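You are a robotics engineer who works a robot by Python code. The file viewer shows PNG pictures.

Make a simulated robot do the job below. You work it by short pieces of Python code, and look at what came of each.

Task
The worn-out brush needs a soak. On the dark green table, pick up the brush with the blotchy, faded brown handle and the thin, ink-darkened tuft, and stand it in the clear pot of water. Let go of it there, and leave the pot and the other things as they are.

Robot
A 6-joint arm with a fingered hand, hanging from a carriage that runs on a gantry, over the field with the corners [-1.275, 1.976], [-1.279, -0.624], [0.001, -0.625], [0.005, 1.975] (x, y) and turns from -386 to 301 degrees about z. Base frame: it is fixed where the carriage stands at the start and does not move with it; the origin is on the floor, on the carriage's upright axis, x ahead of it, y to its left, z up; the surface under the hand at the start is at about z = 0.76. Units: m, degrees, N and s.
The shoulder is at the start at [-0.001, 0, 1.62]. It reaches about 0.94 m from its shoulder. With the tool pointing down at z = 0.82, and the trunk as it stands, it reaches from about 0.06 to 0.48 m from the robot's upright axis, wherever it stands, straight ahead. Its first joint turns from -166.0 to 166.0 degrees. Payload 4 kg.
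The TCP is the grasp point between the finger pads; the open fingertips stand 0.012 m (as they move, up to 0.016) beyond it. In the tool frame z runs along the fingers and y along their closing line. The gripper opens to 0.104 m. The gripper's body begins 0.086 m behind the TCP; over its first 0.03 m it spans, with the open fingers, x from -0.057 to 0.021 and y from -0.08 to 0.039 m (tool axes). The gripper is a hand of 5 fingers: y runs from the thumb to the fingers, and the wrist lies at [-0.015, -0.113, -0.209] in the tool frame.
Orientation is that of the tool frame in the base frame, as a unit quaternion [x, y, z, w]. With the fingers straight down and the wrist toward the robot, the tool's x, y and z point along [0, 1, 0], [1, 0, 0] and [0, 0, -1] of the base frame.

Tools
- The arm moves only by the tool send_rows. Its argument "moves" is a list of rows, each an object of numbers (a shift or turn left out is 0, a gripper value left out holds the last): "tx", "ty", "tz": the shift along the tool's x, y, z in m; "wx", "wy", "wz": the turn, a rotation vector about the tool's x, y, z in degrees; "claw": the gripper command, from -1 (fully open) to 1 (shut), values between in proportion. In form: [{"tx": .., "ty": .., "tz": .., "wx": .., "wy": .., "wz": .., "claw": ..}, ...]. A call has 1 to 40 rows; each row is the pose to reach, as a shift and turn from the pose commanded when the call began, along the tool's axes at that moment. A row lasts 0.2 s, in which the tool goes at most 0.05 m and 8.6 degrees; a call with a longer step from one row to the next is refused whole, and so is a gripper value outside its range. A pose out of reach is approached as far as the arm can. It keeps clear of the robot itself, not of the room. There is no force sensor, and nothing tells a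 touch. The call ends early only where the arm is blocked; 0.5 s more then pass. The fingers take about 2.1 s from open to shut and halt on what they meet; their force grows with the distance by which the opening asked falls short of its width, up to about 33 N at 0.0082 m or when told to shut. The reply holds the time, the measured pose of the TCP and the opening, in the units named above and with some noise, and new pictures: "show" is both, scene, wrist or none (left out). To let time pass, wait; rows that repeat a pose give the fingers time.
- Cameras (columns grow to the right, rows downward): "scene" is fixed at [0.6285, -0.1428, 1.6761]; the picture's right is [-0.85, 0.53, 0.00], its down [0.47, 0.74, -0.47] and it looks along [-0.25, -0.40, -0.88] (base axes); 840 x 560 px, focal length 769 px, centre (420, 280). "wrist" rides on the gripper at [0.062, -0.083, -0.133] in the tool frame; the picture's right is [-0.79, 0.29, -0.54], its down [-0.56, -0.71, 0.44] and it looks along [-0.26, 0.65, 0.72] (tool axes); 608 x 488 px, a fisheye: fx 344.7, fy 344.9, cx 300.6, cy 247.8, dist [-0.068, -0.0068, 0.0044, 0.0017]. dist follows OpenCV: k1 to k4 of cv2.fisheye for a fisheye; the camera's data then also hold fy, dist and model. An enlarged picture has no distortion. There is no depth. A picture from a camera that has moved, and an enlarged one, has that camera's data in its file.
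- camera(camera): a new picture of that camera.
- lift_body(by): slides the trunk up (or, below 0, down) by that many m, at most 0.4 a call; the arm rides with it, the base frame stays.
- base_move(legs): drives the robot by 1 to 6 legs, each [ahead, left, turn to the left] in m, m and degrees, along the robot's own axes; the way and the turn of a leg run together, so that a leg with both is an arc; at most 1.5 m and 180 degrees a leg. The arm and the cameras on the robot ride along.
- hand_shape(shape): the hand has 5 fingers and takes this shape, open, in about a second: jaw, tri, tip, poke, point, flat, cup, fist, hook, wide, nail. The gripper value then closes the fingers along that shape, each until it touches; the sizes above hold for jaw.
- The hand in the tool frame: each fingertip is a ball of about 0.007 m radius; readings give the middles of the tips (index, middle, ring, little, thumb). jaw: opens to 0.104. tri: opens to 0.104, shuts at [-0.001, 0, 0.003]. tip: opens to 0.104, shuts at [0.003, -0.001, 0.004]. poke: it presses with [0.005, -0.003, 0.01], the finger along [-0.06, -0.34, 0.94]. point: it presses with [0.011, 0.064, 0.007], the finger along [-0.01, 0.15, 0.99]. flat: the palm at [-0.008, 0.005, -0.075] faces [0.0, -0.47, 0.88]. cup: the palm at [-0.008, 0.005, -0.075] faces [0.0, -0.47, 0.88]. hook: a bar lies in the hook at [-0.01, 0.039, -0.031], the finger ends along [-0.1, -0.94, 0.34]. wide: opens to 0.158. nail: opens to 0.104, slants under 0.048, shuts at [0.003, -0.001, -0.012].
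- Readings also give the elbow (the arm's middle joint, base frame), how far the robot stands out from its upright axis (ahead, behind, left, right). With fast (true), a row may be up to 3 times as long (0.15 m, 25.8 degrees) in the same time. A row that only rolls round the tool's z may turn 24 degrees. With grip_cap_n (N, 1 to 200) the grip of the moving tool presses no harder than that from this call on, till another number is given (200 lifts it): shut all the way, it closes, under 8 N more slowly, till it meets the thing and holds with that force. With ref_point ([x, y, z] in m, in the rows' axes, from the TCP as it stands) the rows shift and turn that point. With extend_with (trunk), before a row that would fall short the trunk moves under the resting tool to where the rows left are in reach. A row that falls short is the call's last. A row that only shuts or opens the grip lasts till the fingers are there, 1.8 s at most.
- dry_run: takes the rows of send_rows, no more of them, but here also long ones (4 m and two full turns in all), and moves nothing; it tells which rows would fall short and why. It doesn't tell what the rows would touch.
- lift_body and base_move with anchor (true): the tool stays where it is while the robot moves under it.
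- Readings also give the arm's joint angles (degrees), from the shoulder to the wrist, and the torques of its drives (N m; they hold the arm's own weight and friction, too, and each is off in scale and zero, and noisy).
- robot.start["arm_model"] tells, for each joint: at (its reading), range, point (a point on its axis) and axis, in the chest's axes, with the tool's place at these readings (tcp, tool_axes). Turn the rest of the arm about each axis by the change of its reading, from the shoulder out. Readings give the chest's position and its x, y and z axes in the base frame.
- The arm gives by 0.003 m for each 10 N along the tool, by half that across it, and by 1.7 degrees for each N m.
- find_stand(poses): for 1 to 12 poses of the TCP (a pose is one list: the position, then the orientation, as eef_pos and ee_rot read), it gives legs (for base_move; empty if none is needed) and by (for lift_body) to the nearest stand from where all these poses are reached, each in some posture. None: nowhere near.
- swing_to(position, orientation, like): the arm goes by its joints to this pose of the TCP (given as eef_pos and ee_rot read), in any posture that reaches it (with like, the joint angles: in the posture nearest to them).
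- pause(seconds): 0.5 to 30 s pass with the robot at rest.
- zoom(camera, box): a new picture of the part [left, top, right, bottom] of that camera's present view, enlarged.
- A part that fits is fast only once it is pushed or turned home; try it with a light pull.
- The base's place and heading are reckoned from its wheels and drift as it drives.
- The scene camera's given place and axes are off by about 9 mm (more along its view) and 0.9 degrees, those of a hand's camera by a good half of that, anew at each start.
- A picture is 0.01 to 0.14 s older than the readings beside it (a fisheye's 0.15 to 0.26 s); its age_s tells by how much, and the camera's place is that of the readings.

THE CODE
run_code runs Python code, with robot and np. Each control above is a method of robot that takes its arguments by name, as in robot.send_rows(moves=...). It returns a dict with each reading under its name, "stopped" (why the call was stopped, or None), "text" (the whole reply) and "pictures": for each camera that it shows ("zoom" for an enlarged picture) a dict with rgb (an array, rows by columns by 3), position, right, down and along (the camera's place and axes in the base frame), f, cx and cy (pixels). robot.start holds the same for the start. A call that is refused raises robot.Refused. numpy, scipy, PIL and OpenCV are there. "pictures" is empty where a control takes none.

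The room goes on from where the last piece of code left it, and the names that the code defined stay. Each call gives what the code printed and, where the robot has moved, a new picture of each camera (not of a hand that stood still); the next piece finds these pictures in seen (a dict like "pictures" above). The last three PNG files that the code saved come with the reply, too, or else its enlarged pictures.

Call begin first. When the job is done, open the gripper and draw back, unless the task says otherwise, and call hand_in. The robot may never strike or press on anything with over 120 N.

Request:
begin()

```text
The code runs in /workdir/runs/start0.
clock: 0.0
eef_pos: [0.2318, -0.5026, 1.1048]
ee_rot: [0.706, 0.708, 0.0, 0.001]
gripper_width: 0.1037
shape: jaw
fingertips: [[0.0107, 0.0583, 0.003], [-0.0104, 0.059, 0.0036], [-0.0309, 0.0589, 0.0002], [-0.055, 0.0555, -0.0181], [-0.0004, -0.0594, 0.0011]]
joint angles: [85.5, 40.4, 0.0, 48.1, -83.5, -52.9, -2.4]
joint torques: [-0.1, 18.15, -0.13, 4.87, 0.02, 0.76, -0.04]
elbow: [0.0161, -0.2688, 1.3586]
trunk travel left (down, up): [-0.571, 0.027]
robot x, y, heading: [-0.0009, -0.0012, 0.0]
stands out: [0.308, 0.094, 0.094, 0.566]
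chest position: [-0.0016, 0.0006, 1.6198]
chest axes: [[1.0, 0.0, 0.0], [0.0, 1.0, 0.0], [0.0, 0.0, 1.0]]
at 0 s; pictures: scene, wrist
```

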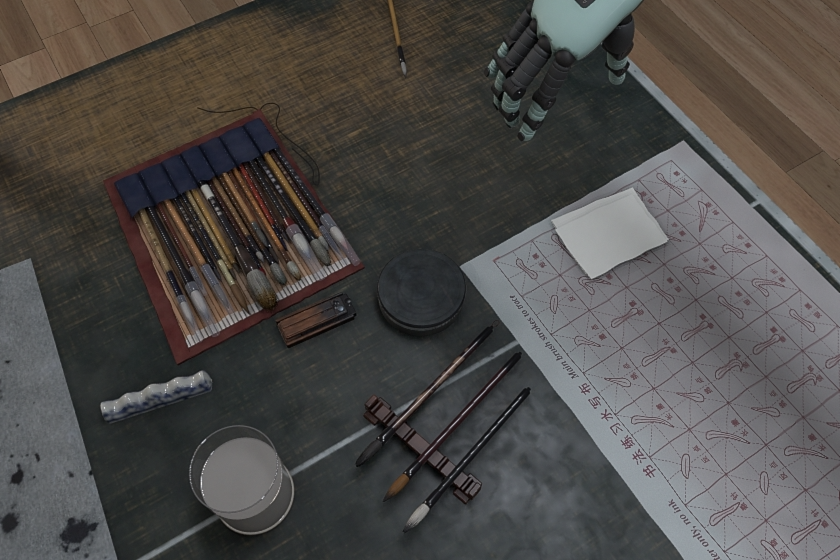

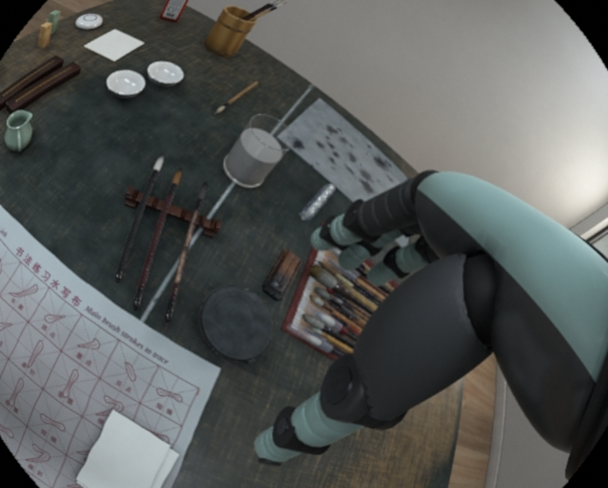

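```python
print({k:(v if k!='pictures' else None) for k,v in robot.start.items()})
for c,p in robot.start['pictures'].items():
    print(c,{k:v for k,v in p.items() if k!='rgb'})
from PIL import Image
z1=robot.zoom(camera='scene',box=[335,310,560,545])
Image.fromarray(z1['pictures']['zoom']['rgb']).save('a.png')
print({k:v for k,v in z1['pictures']['zoom'].items() if k!='rgb'}, z1['pictures']['zoom']['rgb'].shape)
z2=robot.zoom(camera='scene',box=[160,400,340,550])
Image.fromarray(z2['pictures']['zoom']['rgb']).save('b.png')
z3=robot.zoom(camera='wrist',box=[90,100,310,330])
Image.fromarray(z3['pictures']['zoom']['rgb']).save('c.png')
```

```text
{'stopped': None, 'text': 'clock: 0.0\neef_pos: [0.2318, -0.5026, 1.1048]\nee_rot: [0.706, 0.708, 0.0, 0.001]\ngripper_width: 0.1037\nshape: jaw\nfingertips: [[0.0107, 0.0583, 0.003], [-0.0104, 0.059, 0.0036], [-0.0309, 0.0589, 0.0002], [-0.055, 0.0555, -0.0181], [-0.0004, -0.0594, 0.0011]]\njoint angles: [85.5, 40.4, 0.0, 48.1, -83.5, -52.9, -2.4]\njoint torques: [-0.1, 18.15, -0.13, 4.87, 0.02, 0.76, -0.04]\nelbow: [0.0161, -0.2688, 1.3586]\ntrunk travel left (down, up): [-0.571, 0.027]\nrobot x, y, heading: [-0.0009, -0.0012, 0.0]\nstands out: [0.308, 0.094, 0.094, 0.566]\nchest position: [-0.0016, 0.0006, 1.6198]\nchest axes: [[1.0, 0.0, 0.0], [0.0, 1.0, 0.0], [0.0, 0.0, 1.0]]', 'clock': 0.0, 'eef_pos': [0.2318, -0.5026, 1.1048], 'ee_rot': [0.706, 0.708, 0.0, 0.001], 'gripper_width': 0.1037, 'shape': 'jaw', 'fingertips': [[0.0107, 0.0583, 0.003], [-0.0104, 0.059, 0.0036], [-0.0309, 0.0589, 0.0002], [-0.055, 0.0555, -0.0181], [-0.0004, -0.0594, 0.0011]], 'joint angles': [85.5, 40.4, 0.0, 48.1, -83.5, -52.9, -2.4], 'joint torques': [-0.1, 18.15, -0.13, 4.87, 0.02, 0.76, -0.04], 'elbow': [0.0161, -0.2688, 1.3586], 'trunk travel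 left (down, up)': [-0.571, 0.027], 'robot x, y, heading': [-0.0009, -0.0012, 0.0], 'stands out': [0.308, 0.094, 0.094, 0.566], 'chest position': [-0.0016, 0.0006, 1.6198], 'chest axes': [[1.0, 0.0, 0.0], [0.0, 1.0, 0.0], [0.0, 0.0, 1.0]], 'pictures': None, 'arm_model': {'at': [85.45, 40.4, 0.0, 48.13, -83.5, -52.86, -2.44], 'range': [[-164.0, 164.0], [-66.0, 124.0], [0.0, 0.0], [2.0, 147.0], [-84.0, 84.0], [-115.0, 115.0], [-172.0, 172.0]], 'point': [[0.0, 0.0, 0.1028], [0.0, 0.0, 0.0], [0.0058, -0.0729, -0.0859], [0.0216, -0.2713, -0.2619], [0.041, -0.5154, -0.3058], [0.1191, -0.5181, -0.306], [0.1612, -0.5181, -0.3619]], 'axis': [[0.0, 0.0, -1.0], [-0.9969, -0.0793, 0.0], [0.0, 0.0, 0.0], [-0.9969, -0.0793, 0.0], [-0.002, 0.0257, -0.9997], [-0.034, -0.9991, -0.0256], [0.6018, 0.0, -0.7987]], 'slides': [False, False, False, False, False, False, False], 'tcp': [0.2326, -0.5031, -0.5152], 'tool_axes': [[0.0, 1.0, 0.0], [1.0, 0.0, 0.0], [0.0, 0.0, -1.0]]}}
scene {'position': array([ 0.6285, -0.1428,  1.6761]), 'right': array([-0.8451,  0.5345,  0.    ]), 'down': array([ 0.4705,  0.7438, -0.4747]), 'along': array([-0.2538, -0.4012, -0.8801]), 'f': 769.3, 'cx': 420.0, 'cy': 280.0, 'age_s': 0.104}
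wrist {'position': array([ 0.1494, -0.4392,  1.2387]), 'right': array([ 0.2897, -0.788 ,  0.5433]), 'down': array([-0.706 , -0.5591, -0.4347]), 'along': array([ 0.6463, -0.2576, -0.7183]), 'f': 344.7, 'cx': 300.6, 'cy': 247.8, 'fy': 344.9, 'dist': array([-0.068 , -0.0068,  0.0044,  0.0017]), 'model': 'fisheye', 'age_s': 0.19}
{'position': array([ 0.6285, -0.1428,  1.6761]), 'right': array([-0.8451,  0.5345,  0.    ]), 'down': array([ 0.4705,  0.7438, -0.4747]), 'along': array([-0.2538, -0.4012, -0.8801]), 'f': 1833.2, 'cx': 354.5, 'cy': -71.5, 'age_s': 0.104} (560, 840, 3)
at 0 s; pictures: a.png, b.png, c.png
```

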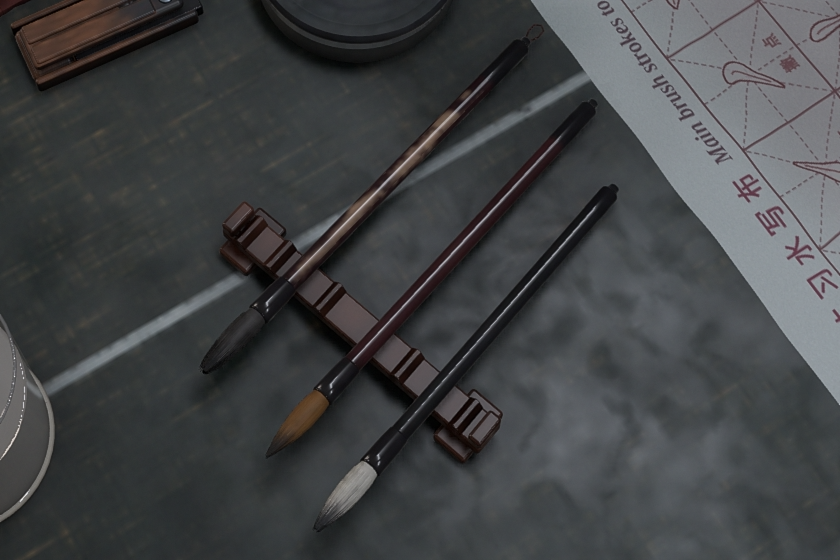

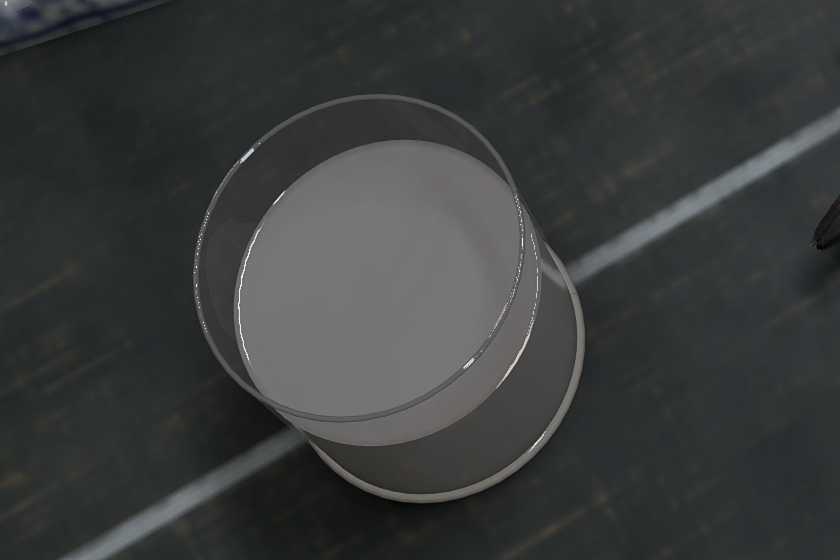

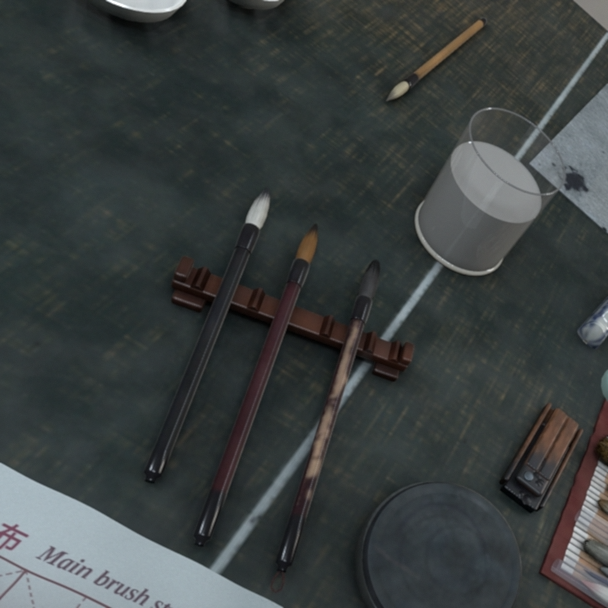

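```python
import cv2
from scipy.spatial.transform import Rotation as R
np.set_printoptions(precision=4,suppress=True)
def ray(p,u,v):
    if p.get('model')=='fisheye':
        K=np.array([[p['f'],0,p['cx']],[0,p['fy'],p['cy']],[0,0,1]])
        x,y=cv2.fisheye.undistortPoints(np.array([[[u,v]]],float),K,np.array(p['dist']))[0,0]
    else:
        x=(u-p['cx'])/p['f'];y=(v-p['cy'])/p['f']
    d=np.array(p['along'])+x*np.array(p['right'])+y*np.array(p['down'])
    return np.array(p['position']),d/np.linalg.norm(d)
def proj(p,X):
    d=np.array(X)-p['position']
    c=np.array([d@p['right'],d@p['down'],d@p['along']])
    if p.get('model')=='fisheye':
        r=np.hypot(c[0],c[1]);th=np.arctan2(r,c[2]);k=p['dist']
        td=th*(1+k[0]*th**2+k[1]*th**4+k[2]*th**6+k[3]*th**8)
        return np.array([p['cx']+p['f']*td*c[0]/r,p['cy']+p['fy']*td*c[1]/r])
    return np.array([p['cx']+p['f']*c[0]/c[2],p['cy']+p['f']*c[1]/c[2]])
def tri(*rs):
    A=np.zeros((3,3));b=np.zeros(3)
    for o,d in rs:
        M=np.eye(3)-np.outer(d,d);A+=M;b+=M@o
    X=np.linalg.solve(A,b)
    return X,[round(float(np.linalg.norm(np.cross(X-o,d))),4) for o,d in rs]
def onz(p,u,v,z):
    o,d=ray(p,u,v);return o+d*(z-o[2])/d[2]
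Z1=z1['pictures']['zoom'];Z2=z2['pictures']['zoom'];Z3=z3['pictures']['zoom']
for n,a,b in [('tip',(203,372),(376,261)),('end',(526,41),(282,571)),('ferrule',(259,313),(365,296)),('tip2',(267,456),(316,225)),('end2',(595,102),(199,545)),('tip3',(315,530),(267,193)),('end3',(615,186),(149,481)),('linepaper',(588,76),(214,571))]:
    print(n,tri(ray(Z1,*a),ray(Z3,*b)))
print('pot rim',tri(ray(Z2,360,257),ray(Z3,515,151)))
print('water',tri(ray(Z2,388,292),ray(Z3,497,182)))
print('base',onz(Z2,435,350,0.76),onz(Z3,461,231,0.76))
S0=robot.start['pictures']['scene'];W0=robot.start['pictures']['wrist']
print('paper corner',tri(ray(S0,460,265),ray(W0,221,368)))
print('ink',tri(ray(S0,421,287),ray(W0,240,324)))
```

```text
tip (array([ 0.5658, -0.3883,  0.7693]), [0.0037, 0.0037])
end (array([ 0.3164, -0.4632,  0.7376]), [0.0052, 0.0052])
ferrule (array([ 0.527 , -0.3989,  0.7704]), [0.0038, 0.0038])
tip2 (array([ 0.5601, -0.3353,  0.7697]), [0.0031, 0.0031])
end2 (array([ 0.3055, -0.4113,  0.7376]), [0.0044, 0.0044])
tip3 (array([ 0.5585, -0.2928,  0.7693]), [0.0026, 0.0026])
end3 (array([ 0.3254, -0.3641,  0.7391]), [0.0032, 0.0032])
linepaper (array([ 0.2975, -0.4281,  0.7318]), [0.0046, 0.0046])
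pot rim (array([ 0.6832, -0.4298,  0.8606]), [0.0022, 0.0022])
water (array([ 0.6838, -0.4311,  0.821 ]), [0.0036, 0.0036])
base [ 0.6822 -0.4233  0.76  ] [ 0.6708 -0.4331  0.76  ]
paper corner (array([ 0.2991, -0.5665,  0.7392]), [0.006, 0.006])
ink (array([ 0.3708, -0.5572,  0.7635]), [0.0076, 0.0076])
at 0 s; pictures: none, as the robot has not moved
```

```python
from scipy.optimize import least_squares
AM=robot.start['arm_model']
J=[0,1,3,4,5,6]
at=np.array(AM['at']);rng=np.array(AM['range']);pts=np.array(AM['point']);axs=np.array(AM['axis'])
TA=np.array(AM['tool_axes']).T
def fk(q,chest=np.array([0,0,1.62]),head=0,full=False):
    Rm=np.eye(3);t=np.zeros(3);P=[]
    for j in J:
        P.append(Rm@pts[j]+t)
        a=axs[j]/np.linalg.norm(axs[j])
        Rj=R.from_rotvec(a*np.radians(q[j]-at[j])).as_matrix()
        tj=pts[j]-Rj@pts[j]
        t=Rm@tj+t;Rm=Rm@Rj
    H=R.from_euler('z',head,degrees=True).as_matrix()
    p=H@(Rm@np.array(AM['tcp'])+t)+chest
    if full: return p,H@Rm@TA,[H@x+chest for x in P]
    return p,H@Rm@TA
def ik(p,Rm,chest,q0,head=0):
    def f(x):
        q=np.zeros(7);q[J]=x
        pp,RR=fk(q,chest,head)
        return np.r_[(pp-p),0.2*R.from_matrix(RR@Rm.T).as_rotvec()]
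    x0=np.clip(np.array(q0)[J],rng[J,0]+1e-3,rng[J,1]-1e-3)
    s=least_squares(f,x0,bounds=(rng[J,0],rng[J,1]),x_scale=50,max_nfev=60)
    q=np.zeros(7);q[J]=s.x
    return q,np.linalg.norm(s.fun)
def margin(q): return float(np.min(np.minimum(q[J]-rng[J,0],rng[J,1]-q[J])))
def ikall(p,Rm,chest,n=6,head=0):
    rs=np.random.RandomState(0);out=[]
    for i in range(n):
        q0=rng[:,0]+(rng[:,1]-rng[:,0])*(0.15+0.7*rs.rand(7))
        q0[0]=-np.degrees(np.arctan2(p[1]-chest[1],p[0]-chest[0]))+head
        q,e=ik(p,Rm,chest,q0,head)
        if e<1e-3 and not any(np.abs(q-o).max()<3 for o in out): out.append(q)
    return out
def frame(x,z):
    z=np.array(z,float);z/=np.linalg.norm(z);x=np.array(x,float);x-=z*(x@z);x/=np.linalg.norm(x)
    return np.c_[x,np.cross(z,x),z]
a=np.array([0.958,0.287,0])
G=np.array([0.39,-0.44,0.76])
import time;t0=time.time()
for name,sg in (('A',1),('B',-1)):
    for by in (0,-0.2,-0.43,-0.6):
        for cz in (1.45,1.3):
            s=ikall(G,frame(sg*a,[0,0,-1]),np.array([0,by,cz]),3)
            print(name,by,cz,[(np.round(q).tolist(),round(margin(q))) for q in s])
print(time.time()-t0)
```

```text
A 0 1.45 [([41.0, 27.0, 0.0, 40.0, 22.0, -32.0, 15.0], 38)]
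A 0 1.3 [([38.0, 21.0, 0.0, 77.0, 43.0, -59.0, -9.0], 41)]
A -0.2 1.45 [([13.0, 7.0, 0.0, 68.0, 47.0, -44.0, 18.0], 37)]
A -0.2 1.3 []
A -0.43 1.45 [([-28.0, 11.0, 0.0, 61.0, 76.0, -53.0, 31.0], 8)]
A -0.43 1.3 []
A -0.6 1.45 [([-48.0, 29.0, 0.0, 29.0, 73.0, -57.0, 56.0], 11)]
A -0.6 1.3 []
B 0 1.45 []
B 0 1.3 []
B -0.2 1.45 []
B -0.2 1.3 []
B -0.43 1.45 [([24.0, 36.0, 0.0, 15.0, -68.0, -60.0, -72.0], 13)]
B -0.43 1.3 []
B -0.6 1.45 [([2.0, 29.0, 0.0, 31.0, -68.0, -52.0, -50.0], 16)]
B -0.6 1.3 []
1.7361083030700684
at 0 s; pictures: none, as the robot has not moved
```

```python
C=np.array([0.683,-0.43,0.745])
def relpose(sg,phi,lean,L=0.19):
    h=np.array([np.cos(np.radians(phi)),np.sin(np.radians(phi)),0]);l=np.radians(lean)
    up=np.cos(l)*np.array([0,0,1])+np.sin(l)*h
    z=np.cos(l)*h-np.sin(l)*np.array([0,0,1])
    tip=C-0.025*h
    return tip+L*up,frame(-sg*up,z)
t0=time.time()
for name,sg in (('A',1),('B',-1)):
  for phi in (-135,-90,-45,0,45,90,135):
    best=[]
    for by in (0,-0.2,-0.43,-0.6):
        for cz in (1.45,1.3,1.15):
            p,Rm=relpose(sg,phi,25)
            s=ikall(p,Rm,np.array([0,by,cz]),2)
            best+=[(round(margin(q)),by,cz,np.round(q).astype(int).tolist()) for q in s]
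    best.sort(reverse=True)
    print(name,phi,len(best),best[:3])
print(time.time()-t0)
```

```text
A -135 0 []
A -90 5 [(48, 0, 1.15, [25, 56, 0, 50, 30, -34, -83]), (37, -0.2, 1.3, [5, 41, 0, 52, 47, -22, -77]), (26, -0.2, 1.15, [4, 47, 0, 70, 58, -36, -98])]
A -45 9 [(67, -0.43, 1.3, [-2, 25, 0, 80, 9, -34, -77]), (61, -0.2, 1.3, [26, 33, 0, 66, -23, -28, -71]), (53, -0.6, 1.3, [-24, 31, 0, 69, 31, -29, -80])]
A 0 4 [(43, -0.6, 1.3, [-1, 35, 0, 62, -41, -26, -69]), (30, -0.6, 1.15, [1, 43, 0, 78, -54, -41, -48]), (25, -0.43, 1.3, [18, 41, 0, 52, -59, -21, -71])]
A 45 0 []
A 90 0 []
A 135 0 []
B -135 0 []
B -90 0 []
B -45 0 []
B 0 7 [(56, 0, 1.15, [29, 49, 0, 58, 13, -37, 70]), (51, -0.2, 1.3, [8, 34, 0, 60, 33, -23, 72]), (40, -0.2, 1.15, [7, 39, 0, 79, 44, -42, 54])]
B 45 8 [(69, -0.43, 1.3, [4, 23, 0, 78, -10, -31, 76]), (69, -0.6, 1.3, [-19, 27, 0, 72, 15, -28, 72]), (58, -0.6, 1.15, [-20, 33, 0, 89, 22, -50, 62])]
B 90 4 [(31, -0.6, 1.3, [3, 41, 0, 46, -53, -18, 72]), (20, -0.6, 1.15, [4, 46, 0, 68, -64, -32, 97]), (9, -0.43, 1.3, [21, 58, 0, 11, -65, -12, 53])]
B 135 0 []
9.267889976501465
at 0 s; pictures: none, as the robot has not moved
```

```python
state={'r':robot.start}
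def upd(r):
    state['r']=r;return r
def cur():
    r=state['r'];return np.array(r['eef_pos']),R.from_quat(r['ee_rot']).as_matrix()
def mkrows(wps,step=0.03,dstep=6,claw=None):
    p0,R0=cur();rows=[];pa,Ra=p0,R0
    for pb,Rb in wps:
        pb=np.array(pb,float)
        rv=R.from_matrix(Ra.T@Rb).as_rotvec()
        n=max(1,int(np.ceil(max(np.linalg.norm(pb-pa)/step,np.degrees(np.linalg.norm(rv))/dstep))))
        for i in range(1,n+1):
            s=i/n;p=pa+s*(pb-pa);Rm=Ra@R.from_rotvec(s*rv).as_matrix()
            t=R0.T@(p-p0);w=np.degrees(R.from_matrix(R0.T@Rm).as_rotvec())
            row=dict(zip(['tx','ty','tz','wx','wy','wz'],map(float,np.r_[t,w])))
            if claw is not None: row['claw']=claw
            rows.append(row)
        pa,Ra=pb,Rb
    return rows
def brief(r):
    print('t',r['clock'],'pos',r['eef_pos'],'rot',r['ee_rot'],'w',r['gripper_width'],'q',r['joint angles'],'chest',r['chest position'],'stopped',r['stopped'])
def go(wps,step=0.03,dstep=6,claw=None,**kw):
    r=upd(robot.send_rows(moves=mkrows(wps,step,dstep,claw),**kw));brief(r);return r
RA=frame(a,[0,0,-1])
rows=mkrows([([0.36,-0.42,1.10],RA)])
print(len(rows));print(robot.dry_run(moves=rows)['text'])
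```

```text
13
every row is in reach
fingertips at the last pose, as now bent (base frame): [[0.387, -0.473, 1.097], [0.367, -0.48, 1.096], [0.347, -0.486, 1.1], [0.323, -0.489, 1.118], [0.343, -0.364, 1.098]]
at 0 s; pictures: scene, wrist
```

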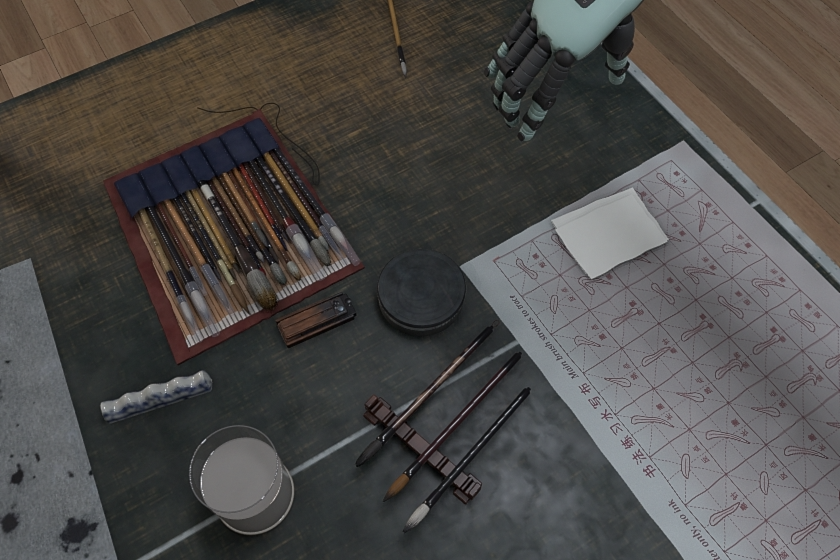

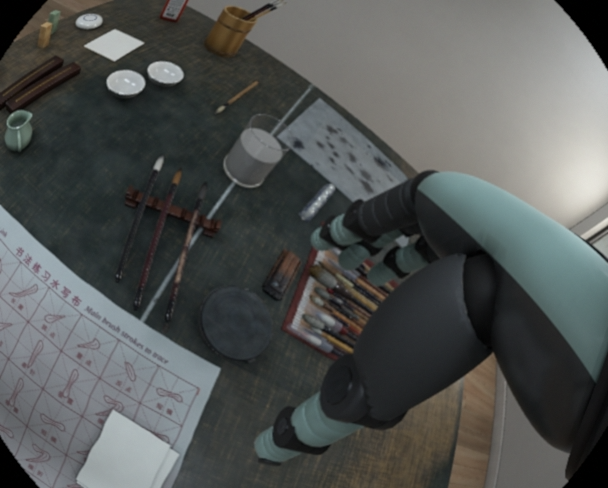

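```python
views=[]
def snap(name=None):
    robot.pause(seconds=0.5)
    r=robot.camera(camera='wrist');p=r['pictures']['wrist']
    views.append(p)
    if name: Image.fromarray(p['rgb']).resize((1216,976),Image.LANCZOS).save(name)
    return p
snap()
go([([0.36,-0.42,1.10],RA)])
snap('a.png')
r=upd(robot.lift_body(by=-0.15));brief(r)
snap('b.png')
```

```text
t 3.6 pos [0.3583, -0.4208, 1.1008] rot [0.99, 0.141, 0.0, 0.0] w 0.1037 q [37.1, 17.4, 0.0, 87.0, 53.1, -63.3, -19.4] chest [-0.0017, 0.0006, 1.6198] stopped None
t 6.4 pos [0.3609, -0.4208, 0.9507] rot [0.99, 0.143, -0.001, 0.001] w 0.1037 q [37.1, 17.6, 0.0, 86.7, 53.0, -63.1, -19.4] chest [-0.0002, 0.0004, 1.4722] stopped None
at 7 s; pictures: scene, wrist, a.png, b.png
```

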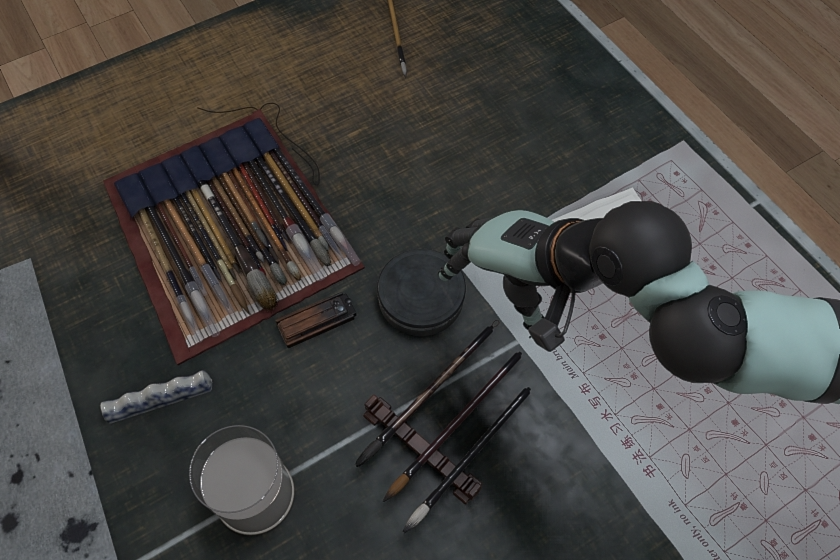

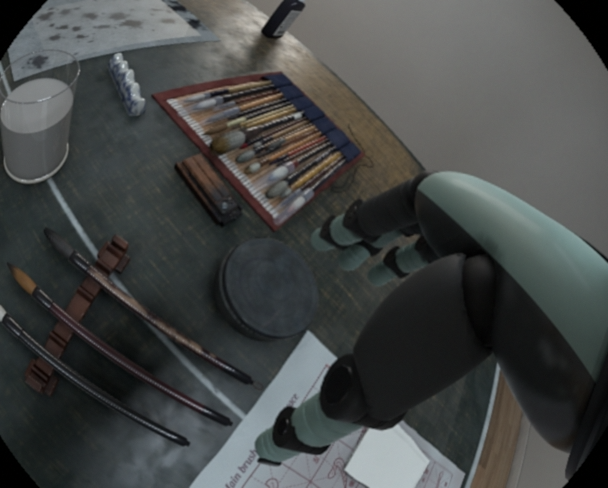

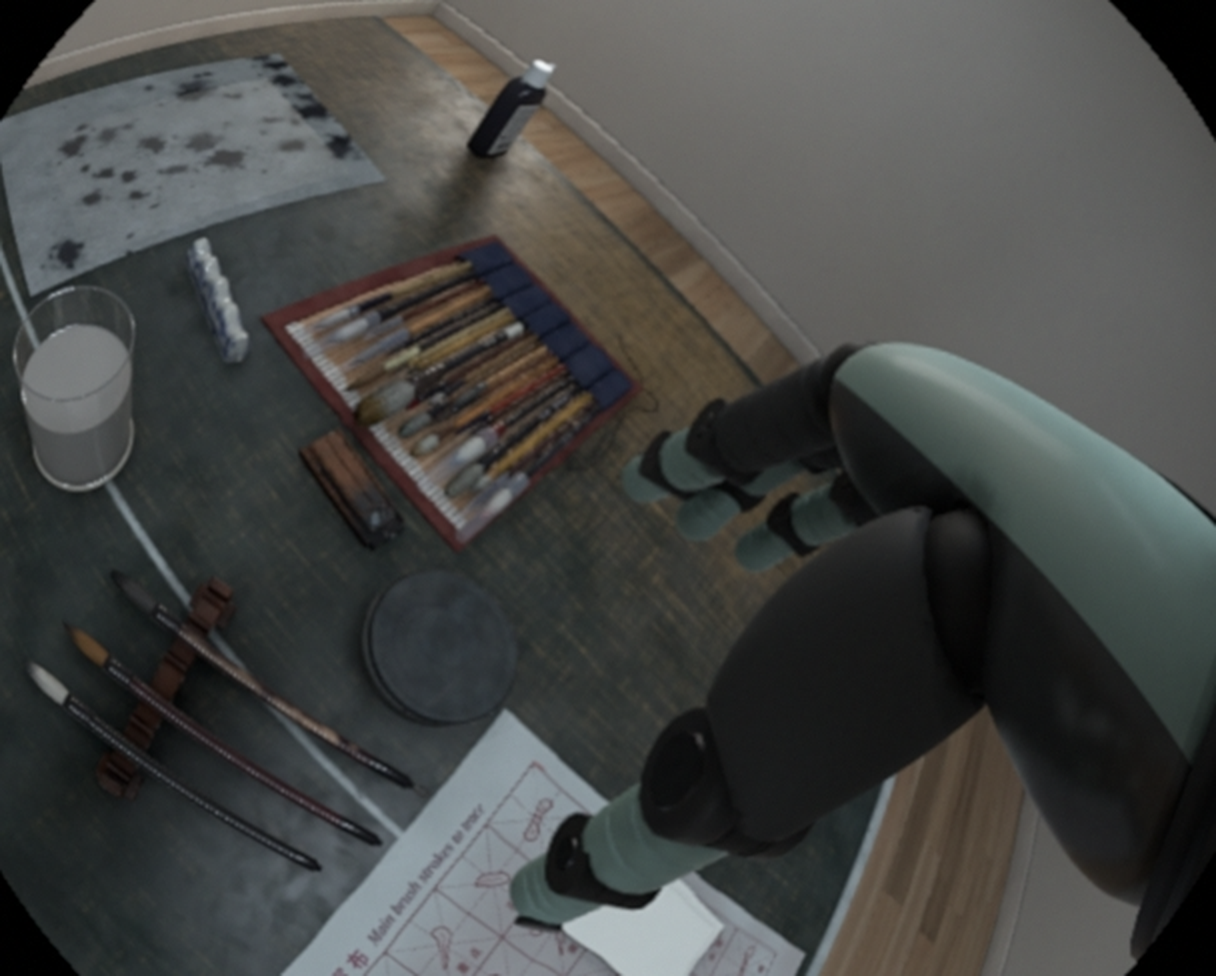

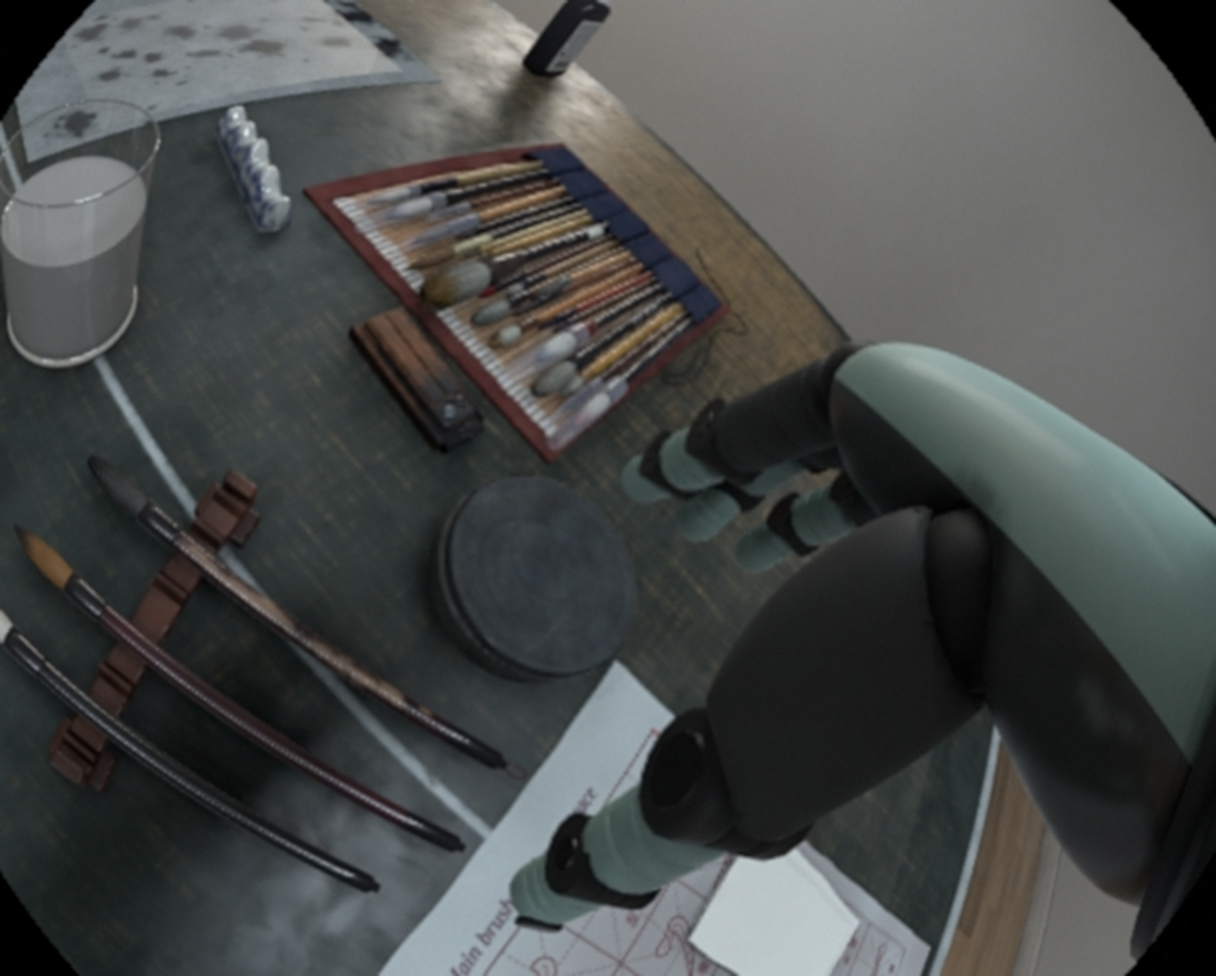

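```python
go([([0.36,-0.30,0.95],RA)]);snap('a.png')
go([([0.52,-0.25,0.98],R.from_euler('z',20,degrees=True).as_matrix()@RA)]);snap('b.png')
go([([0.36,-0.38,0.93],R.from_euler('z',25,degrees=True).as_matrix()@RA)]);snap('c.png')
```

```text
t 8.4 pos [0.3587, -0.2997, 0.9482] rot [0.989, 0.148, -0.001, -0.003] w 0.1036 q [20.2, 10.6, 0.0, 98.9, 81.4, -61.1, -33.5] chest [-0.0003, 0.0003, 1.4722] stopped None
t 10.5 pos [0.5188, -0.2512, 0.9805] rot [0.95, 0.314, -0.001, 0.003] w 0.1036 q [12.4, 23.9, 0.0, 83.3, 63.3, -63.6, -26.0] chest [-0.0004, 0.0004, 1.4722] stopped None
t 13.2 pos [0.3616, -0.3791, 0.9307] rot [0.935, 0.355, 0.002, -0.002] w 0.1036 q [48.0, 7.6, 0.0, 95.4, -0.1, -66.1, 0.7] chest [-0.0002, 0.0004, 1.4722] stopped None
at 14 s; pictures: scene, wrist, a.png, b.png, c.png
```

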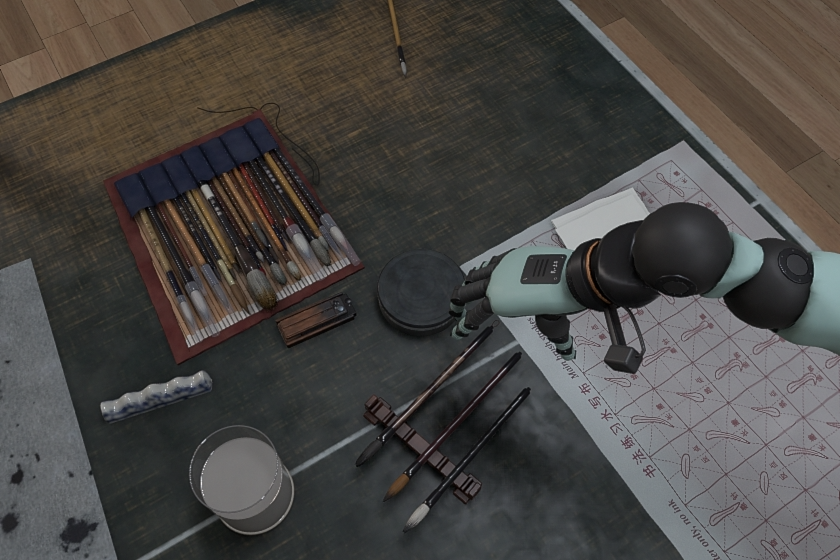

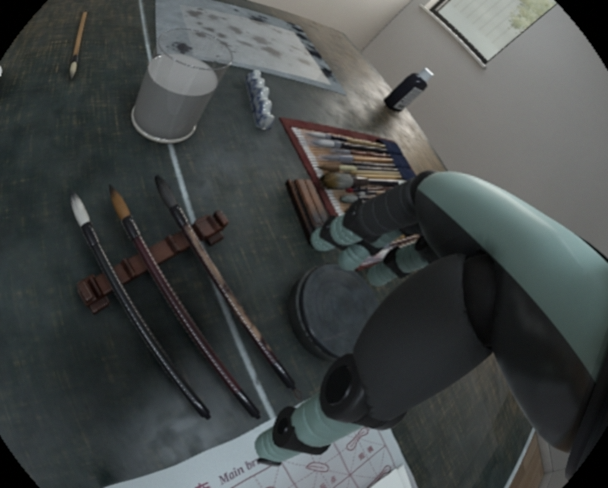

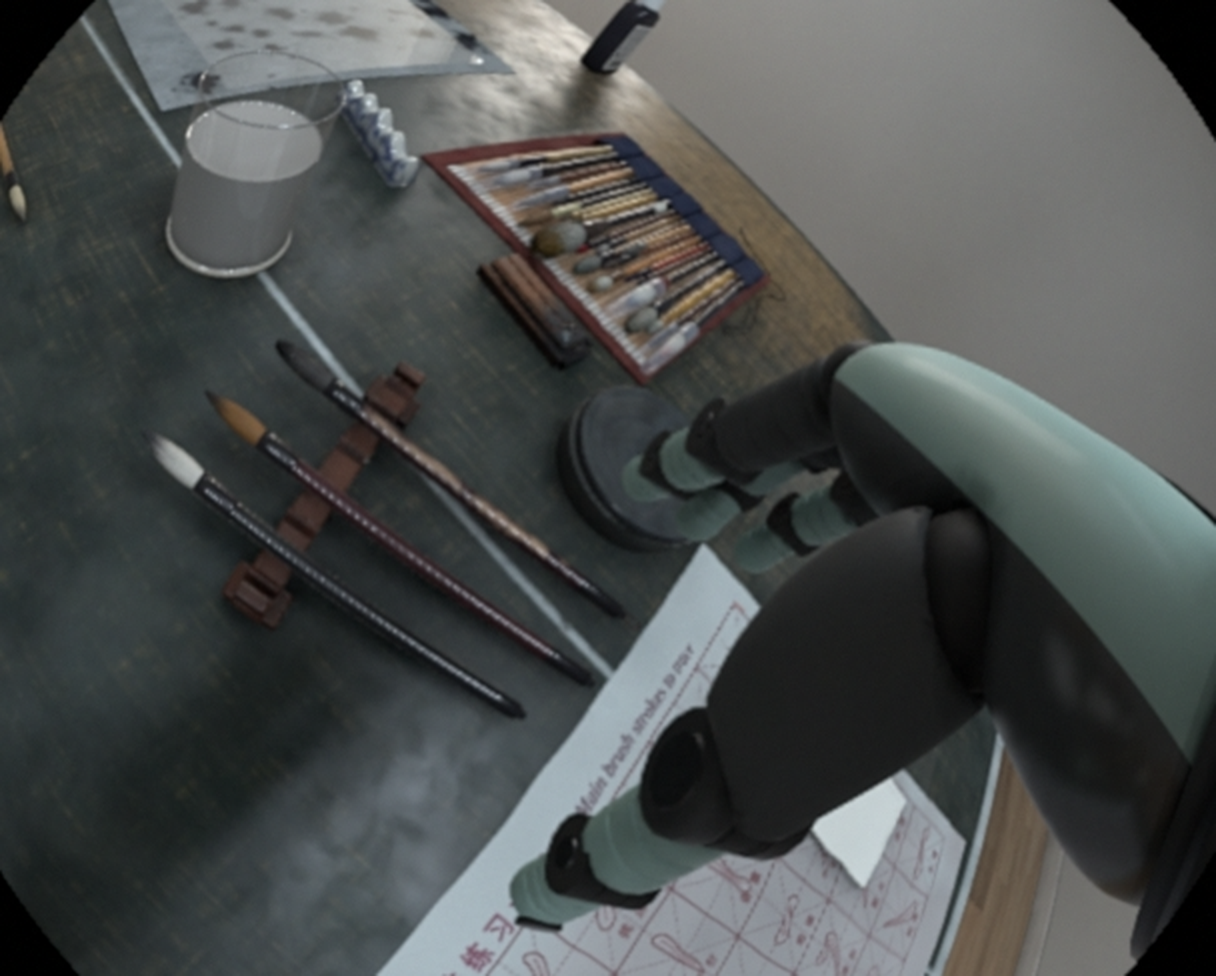

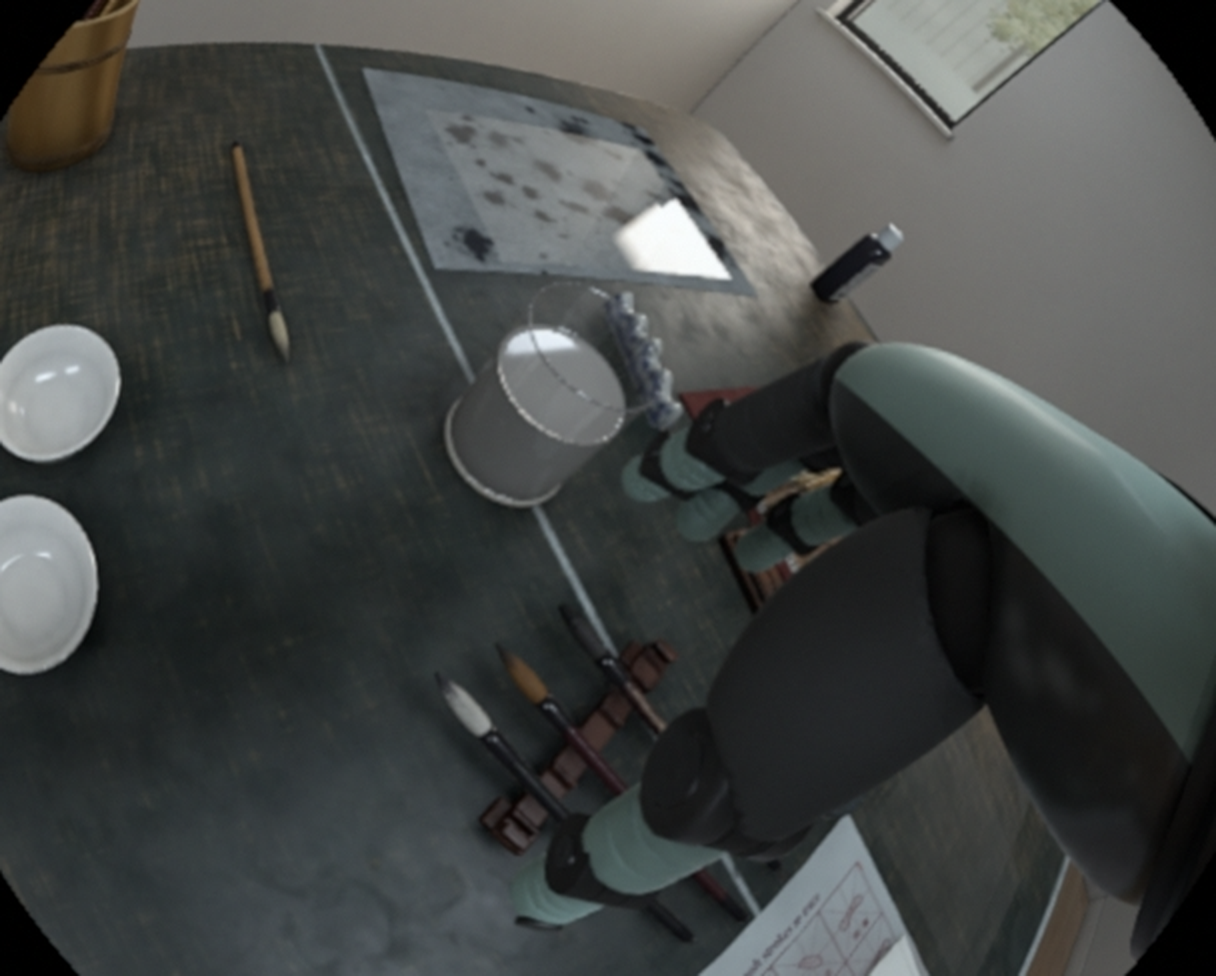

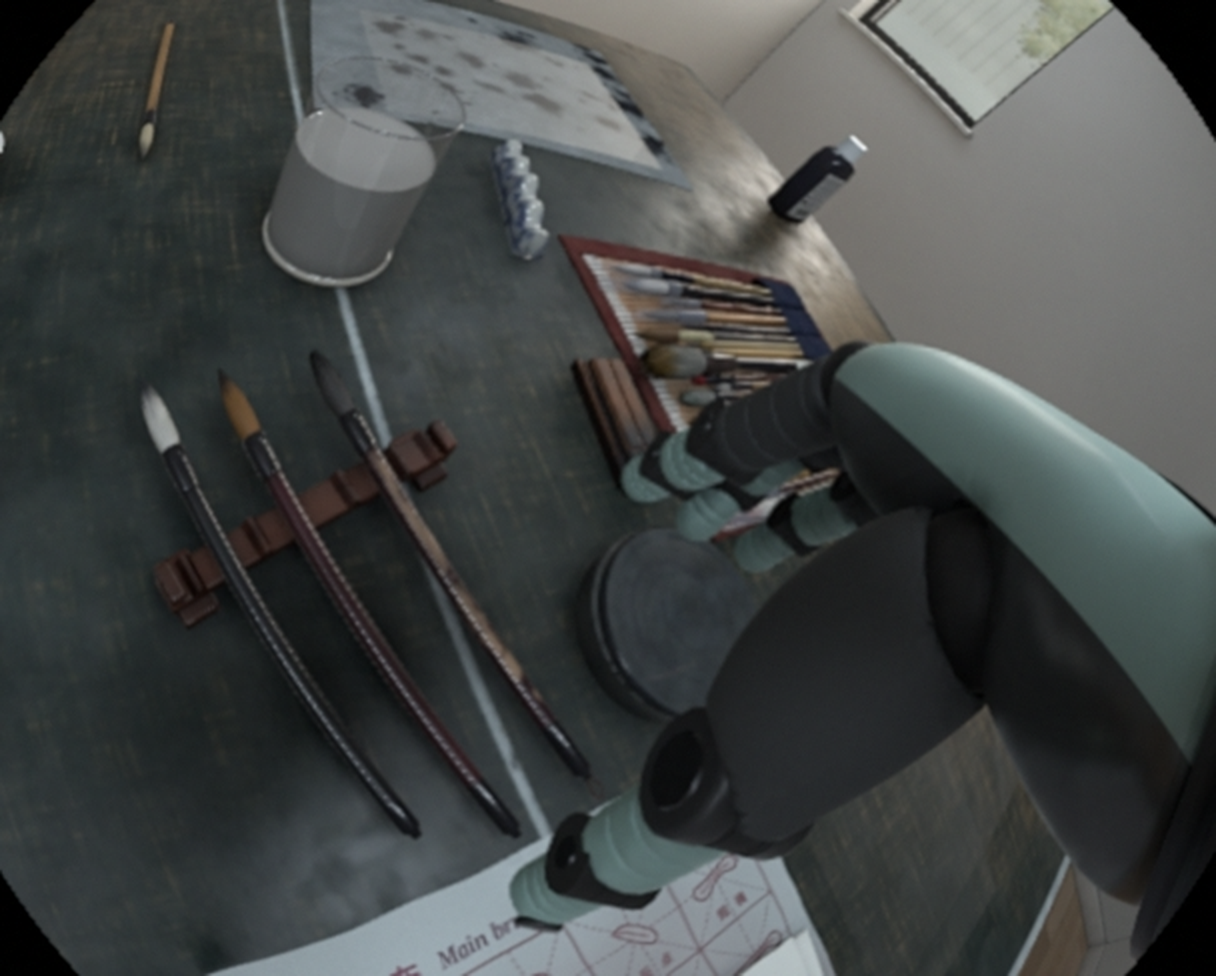

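```python
Image.fromarray(views[0]['rgb']).resize((1216,976),Image.LANCZOS).save('a.png')
Image.fromarray(S0['rgb']).resize((1680,1120),Image.LANCZOS).save('b.png')
```

```text
at 14 s; pictures: a.png, b.png
```

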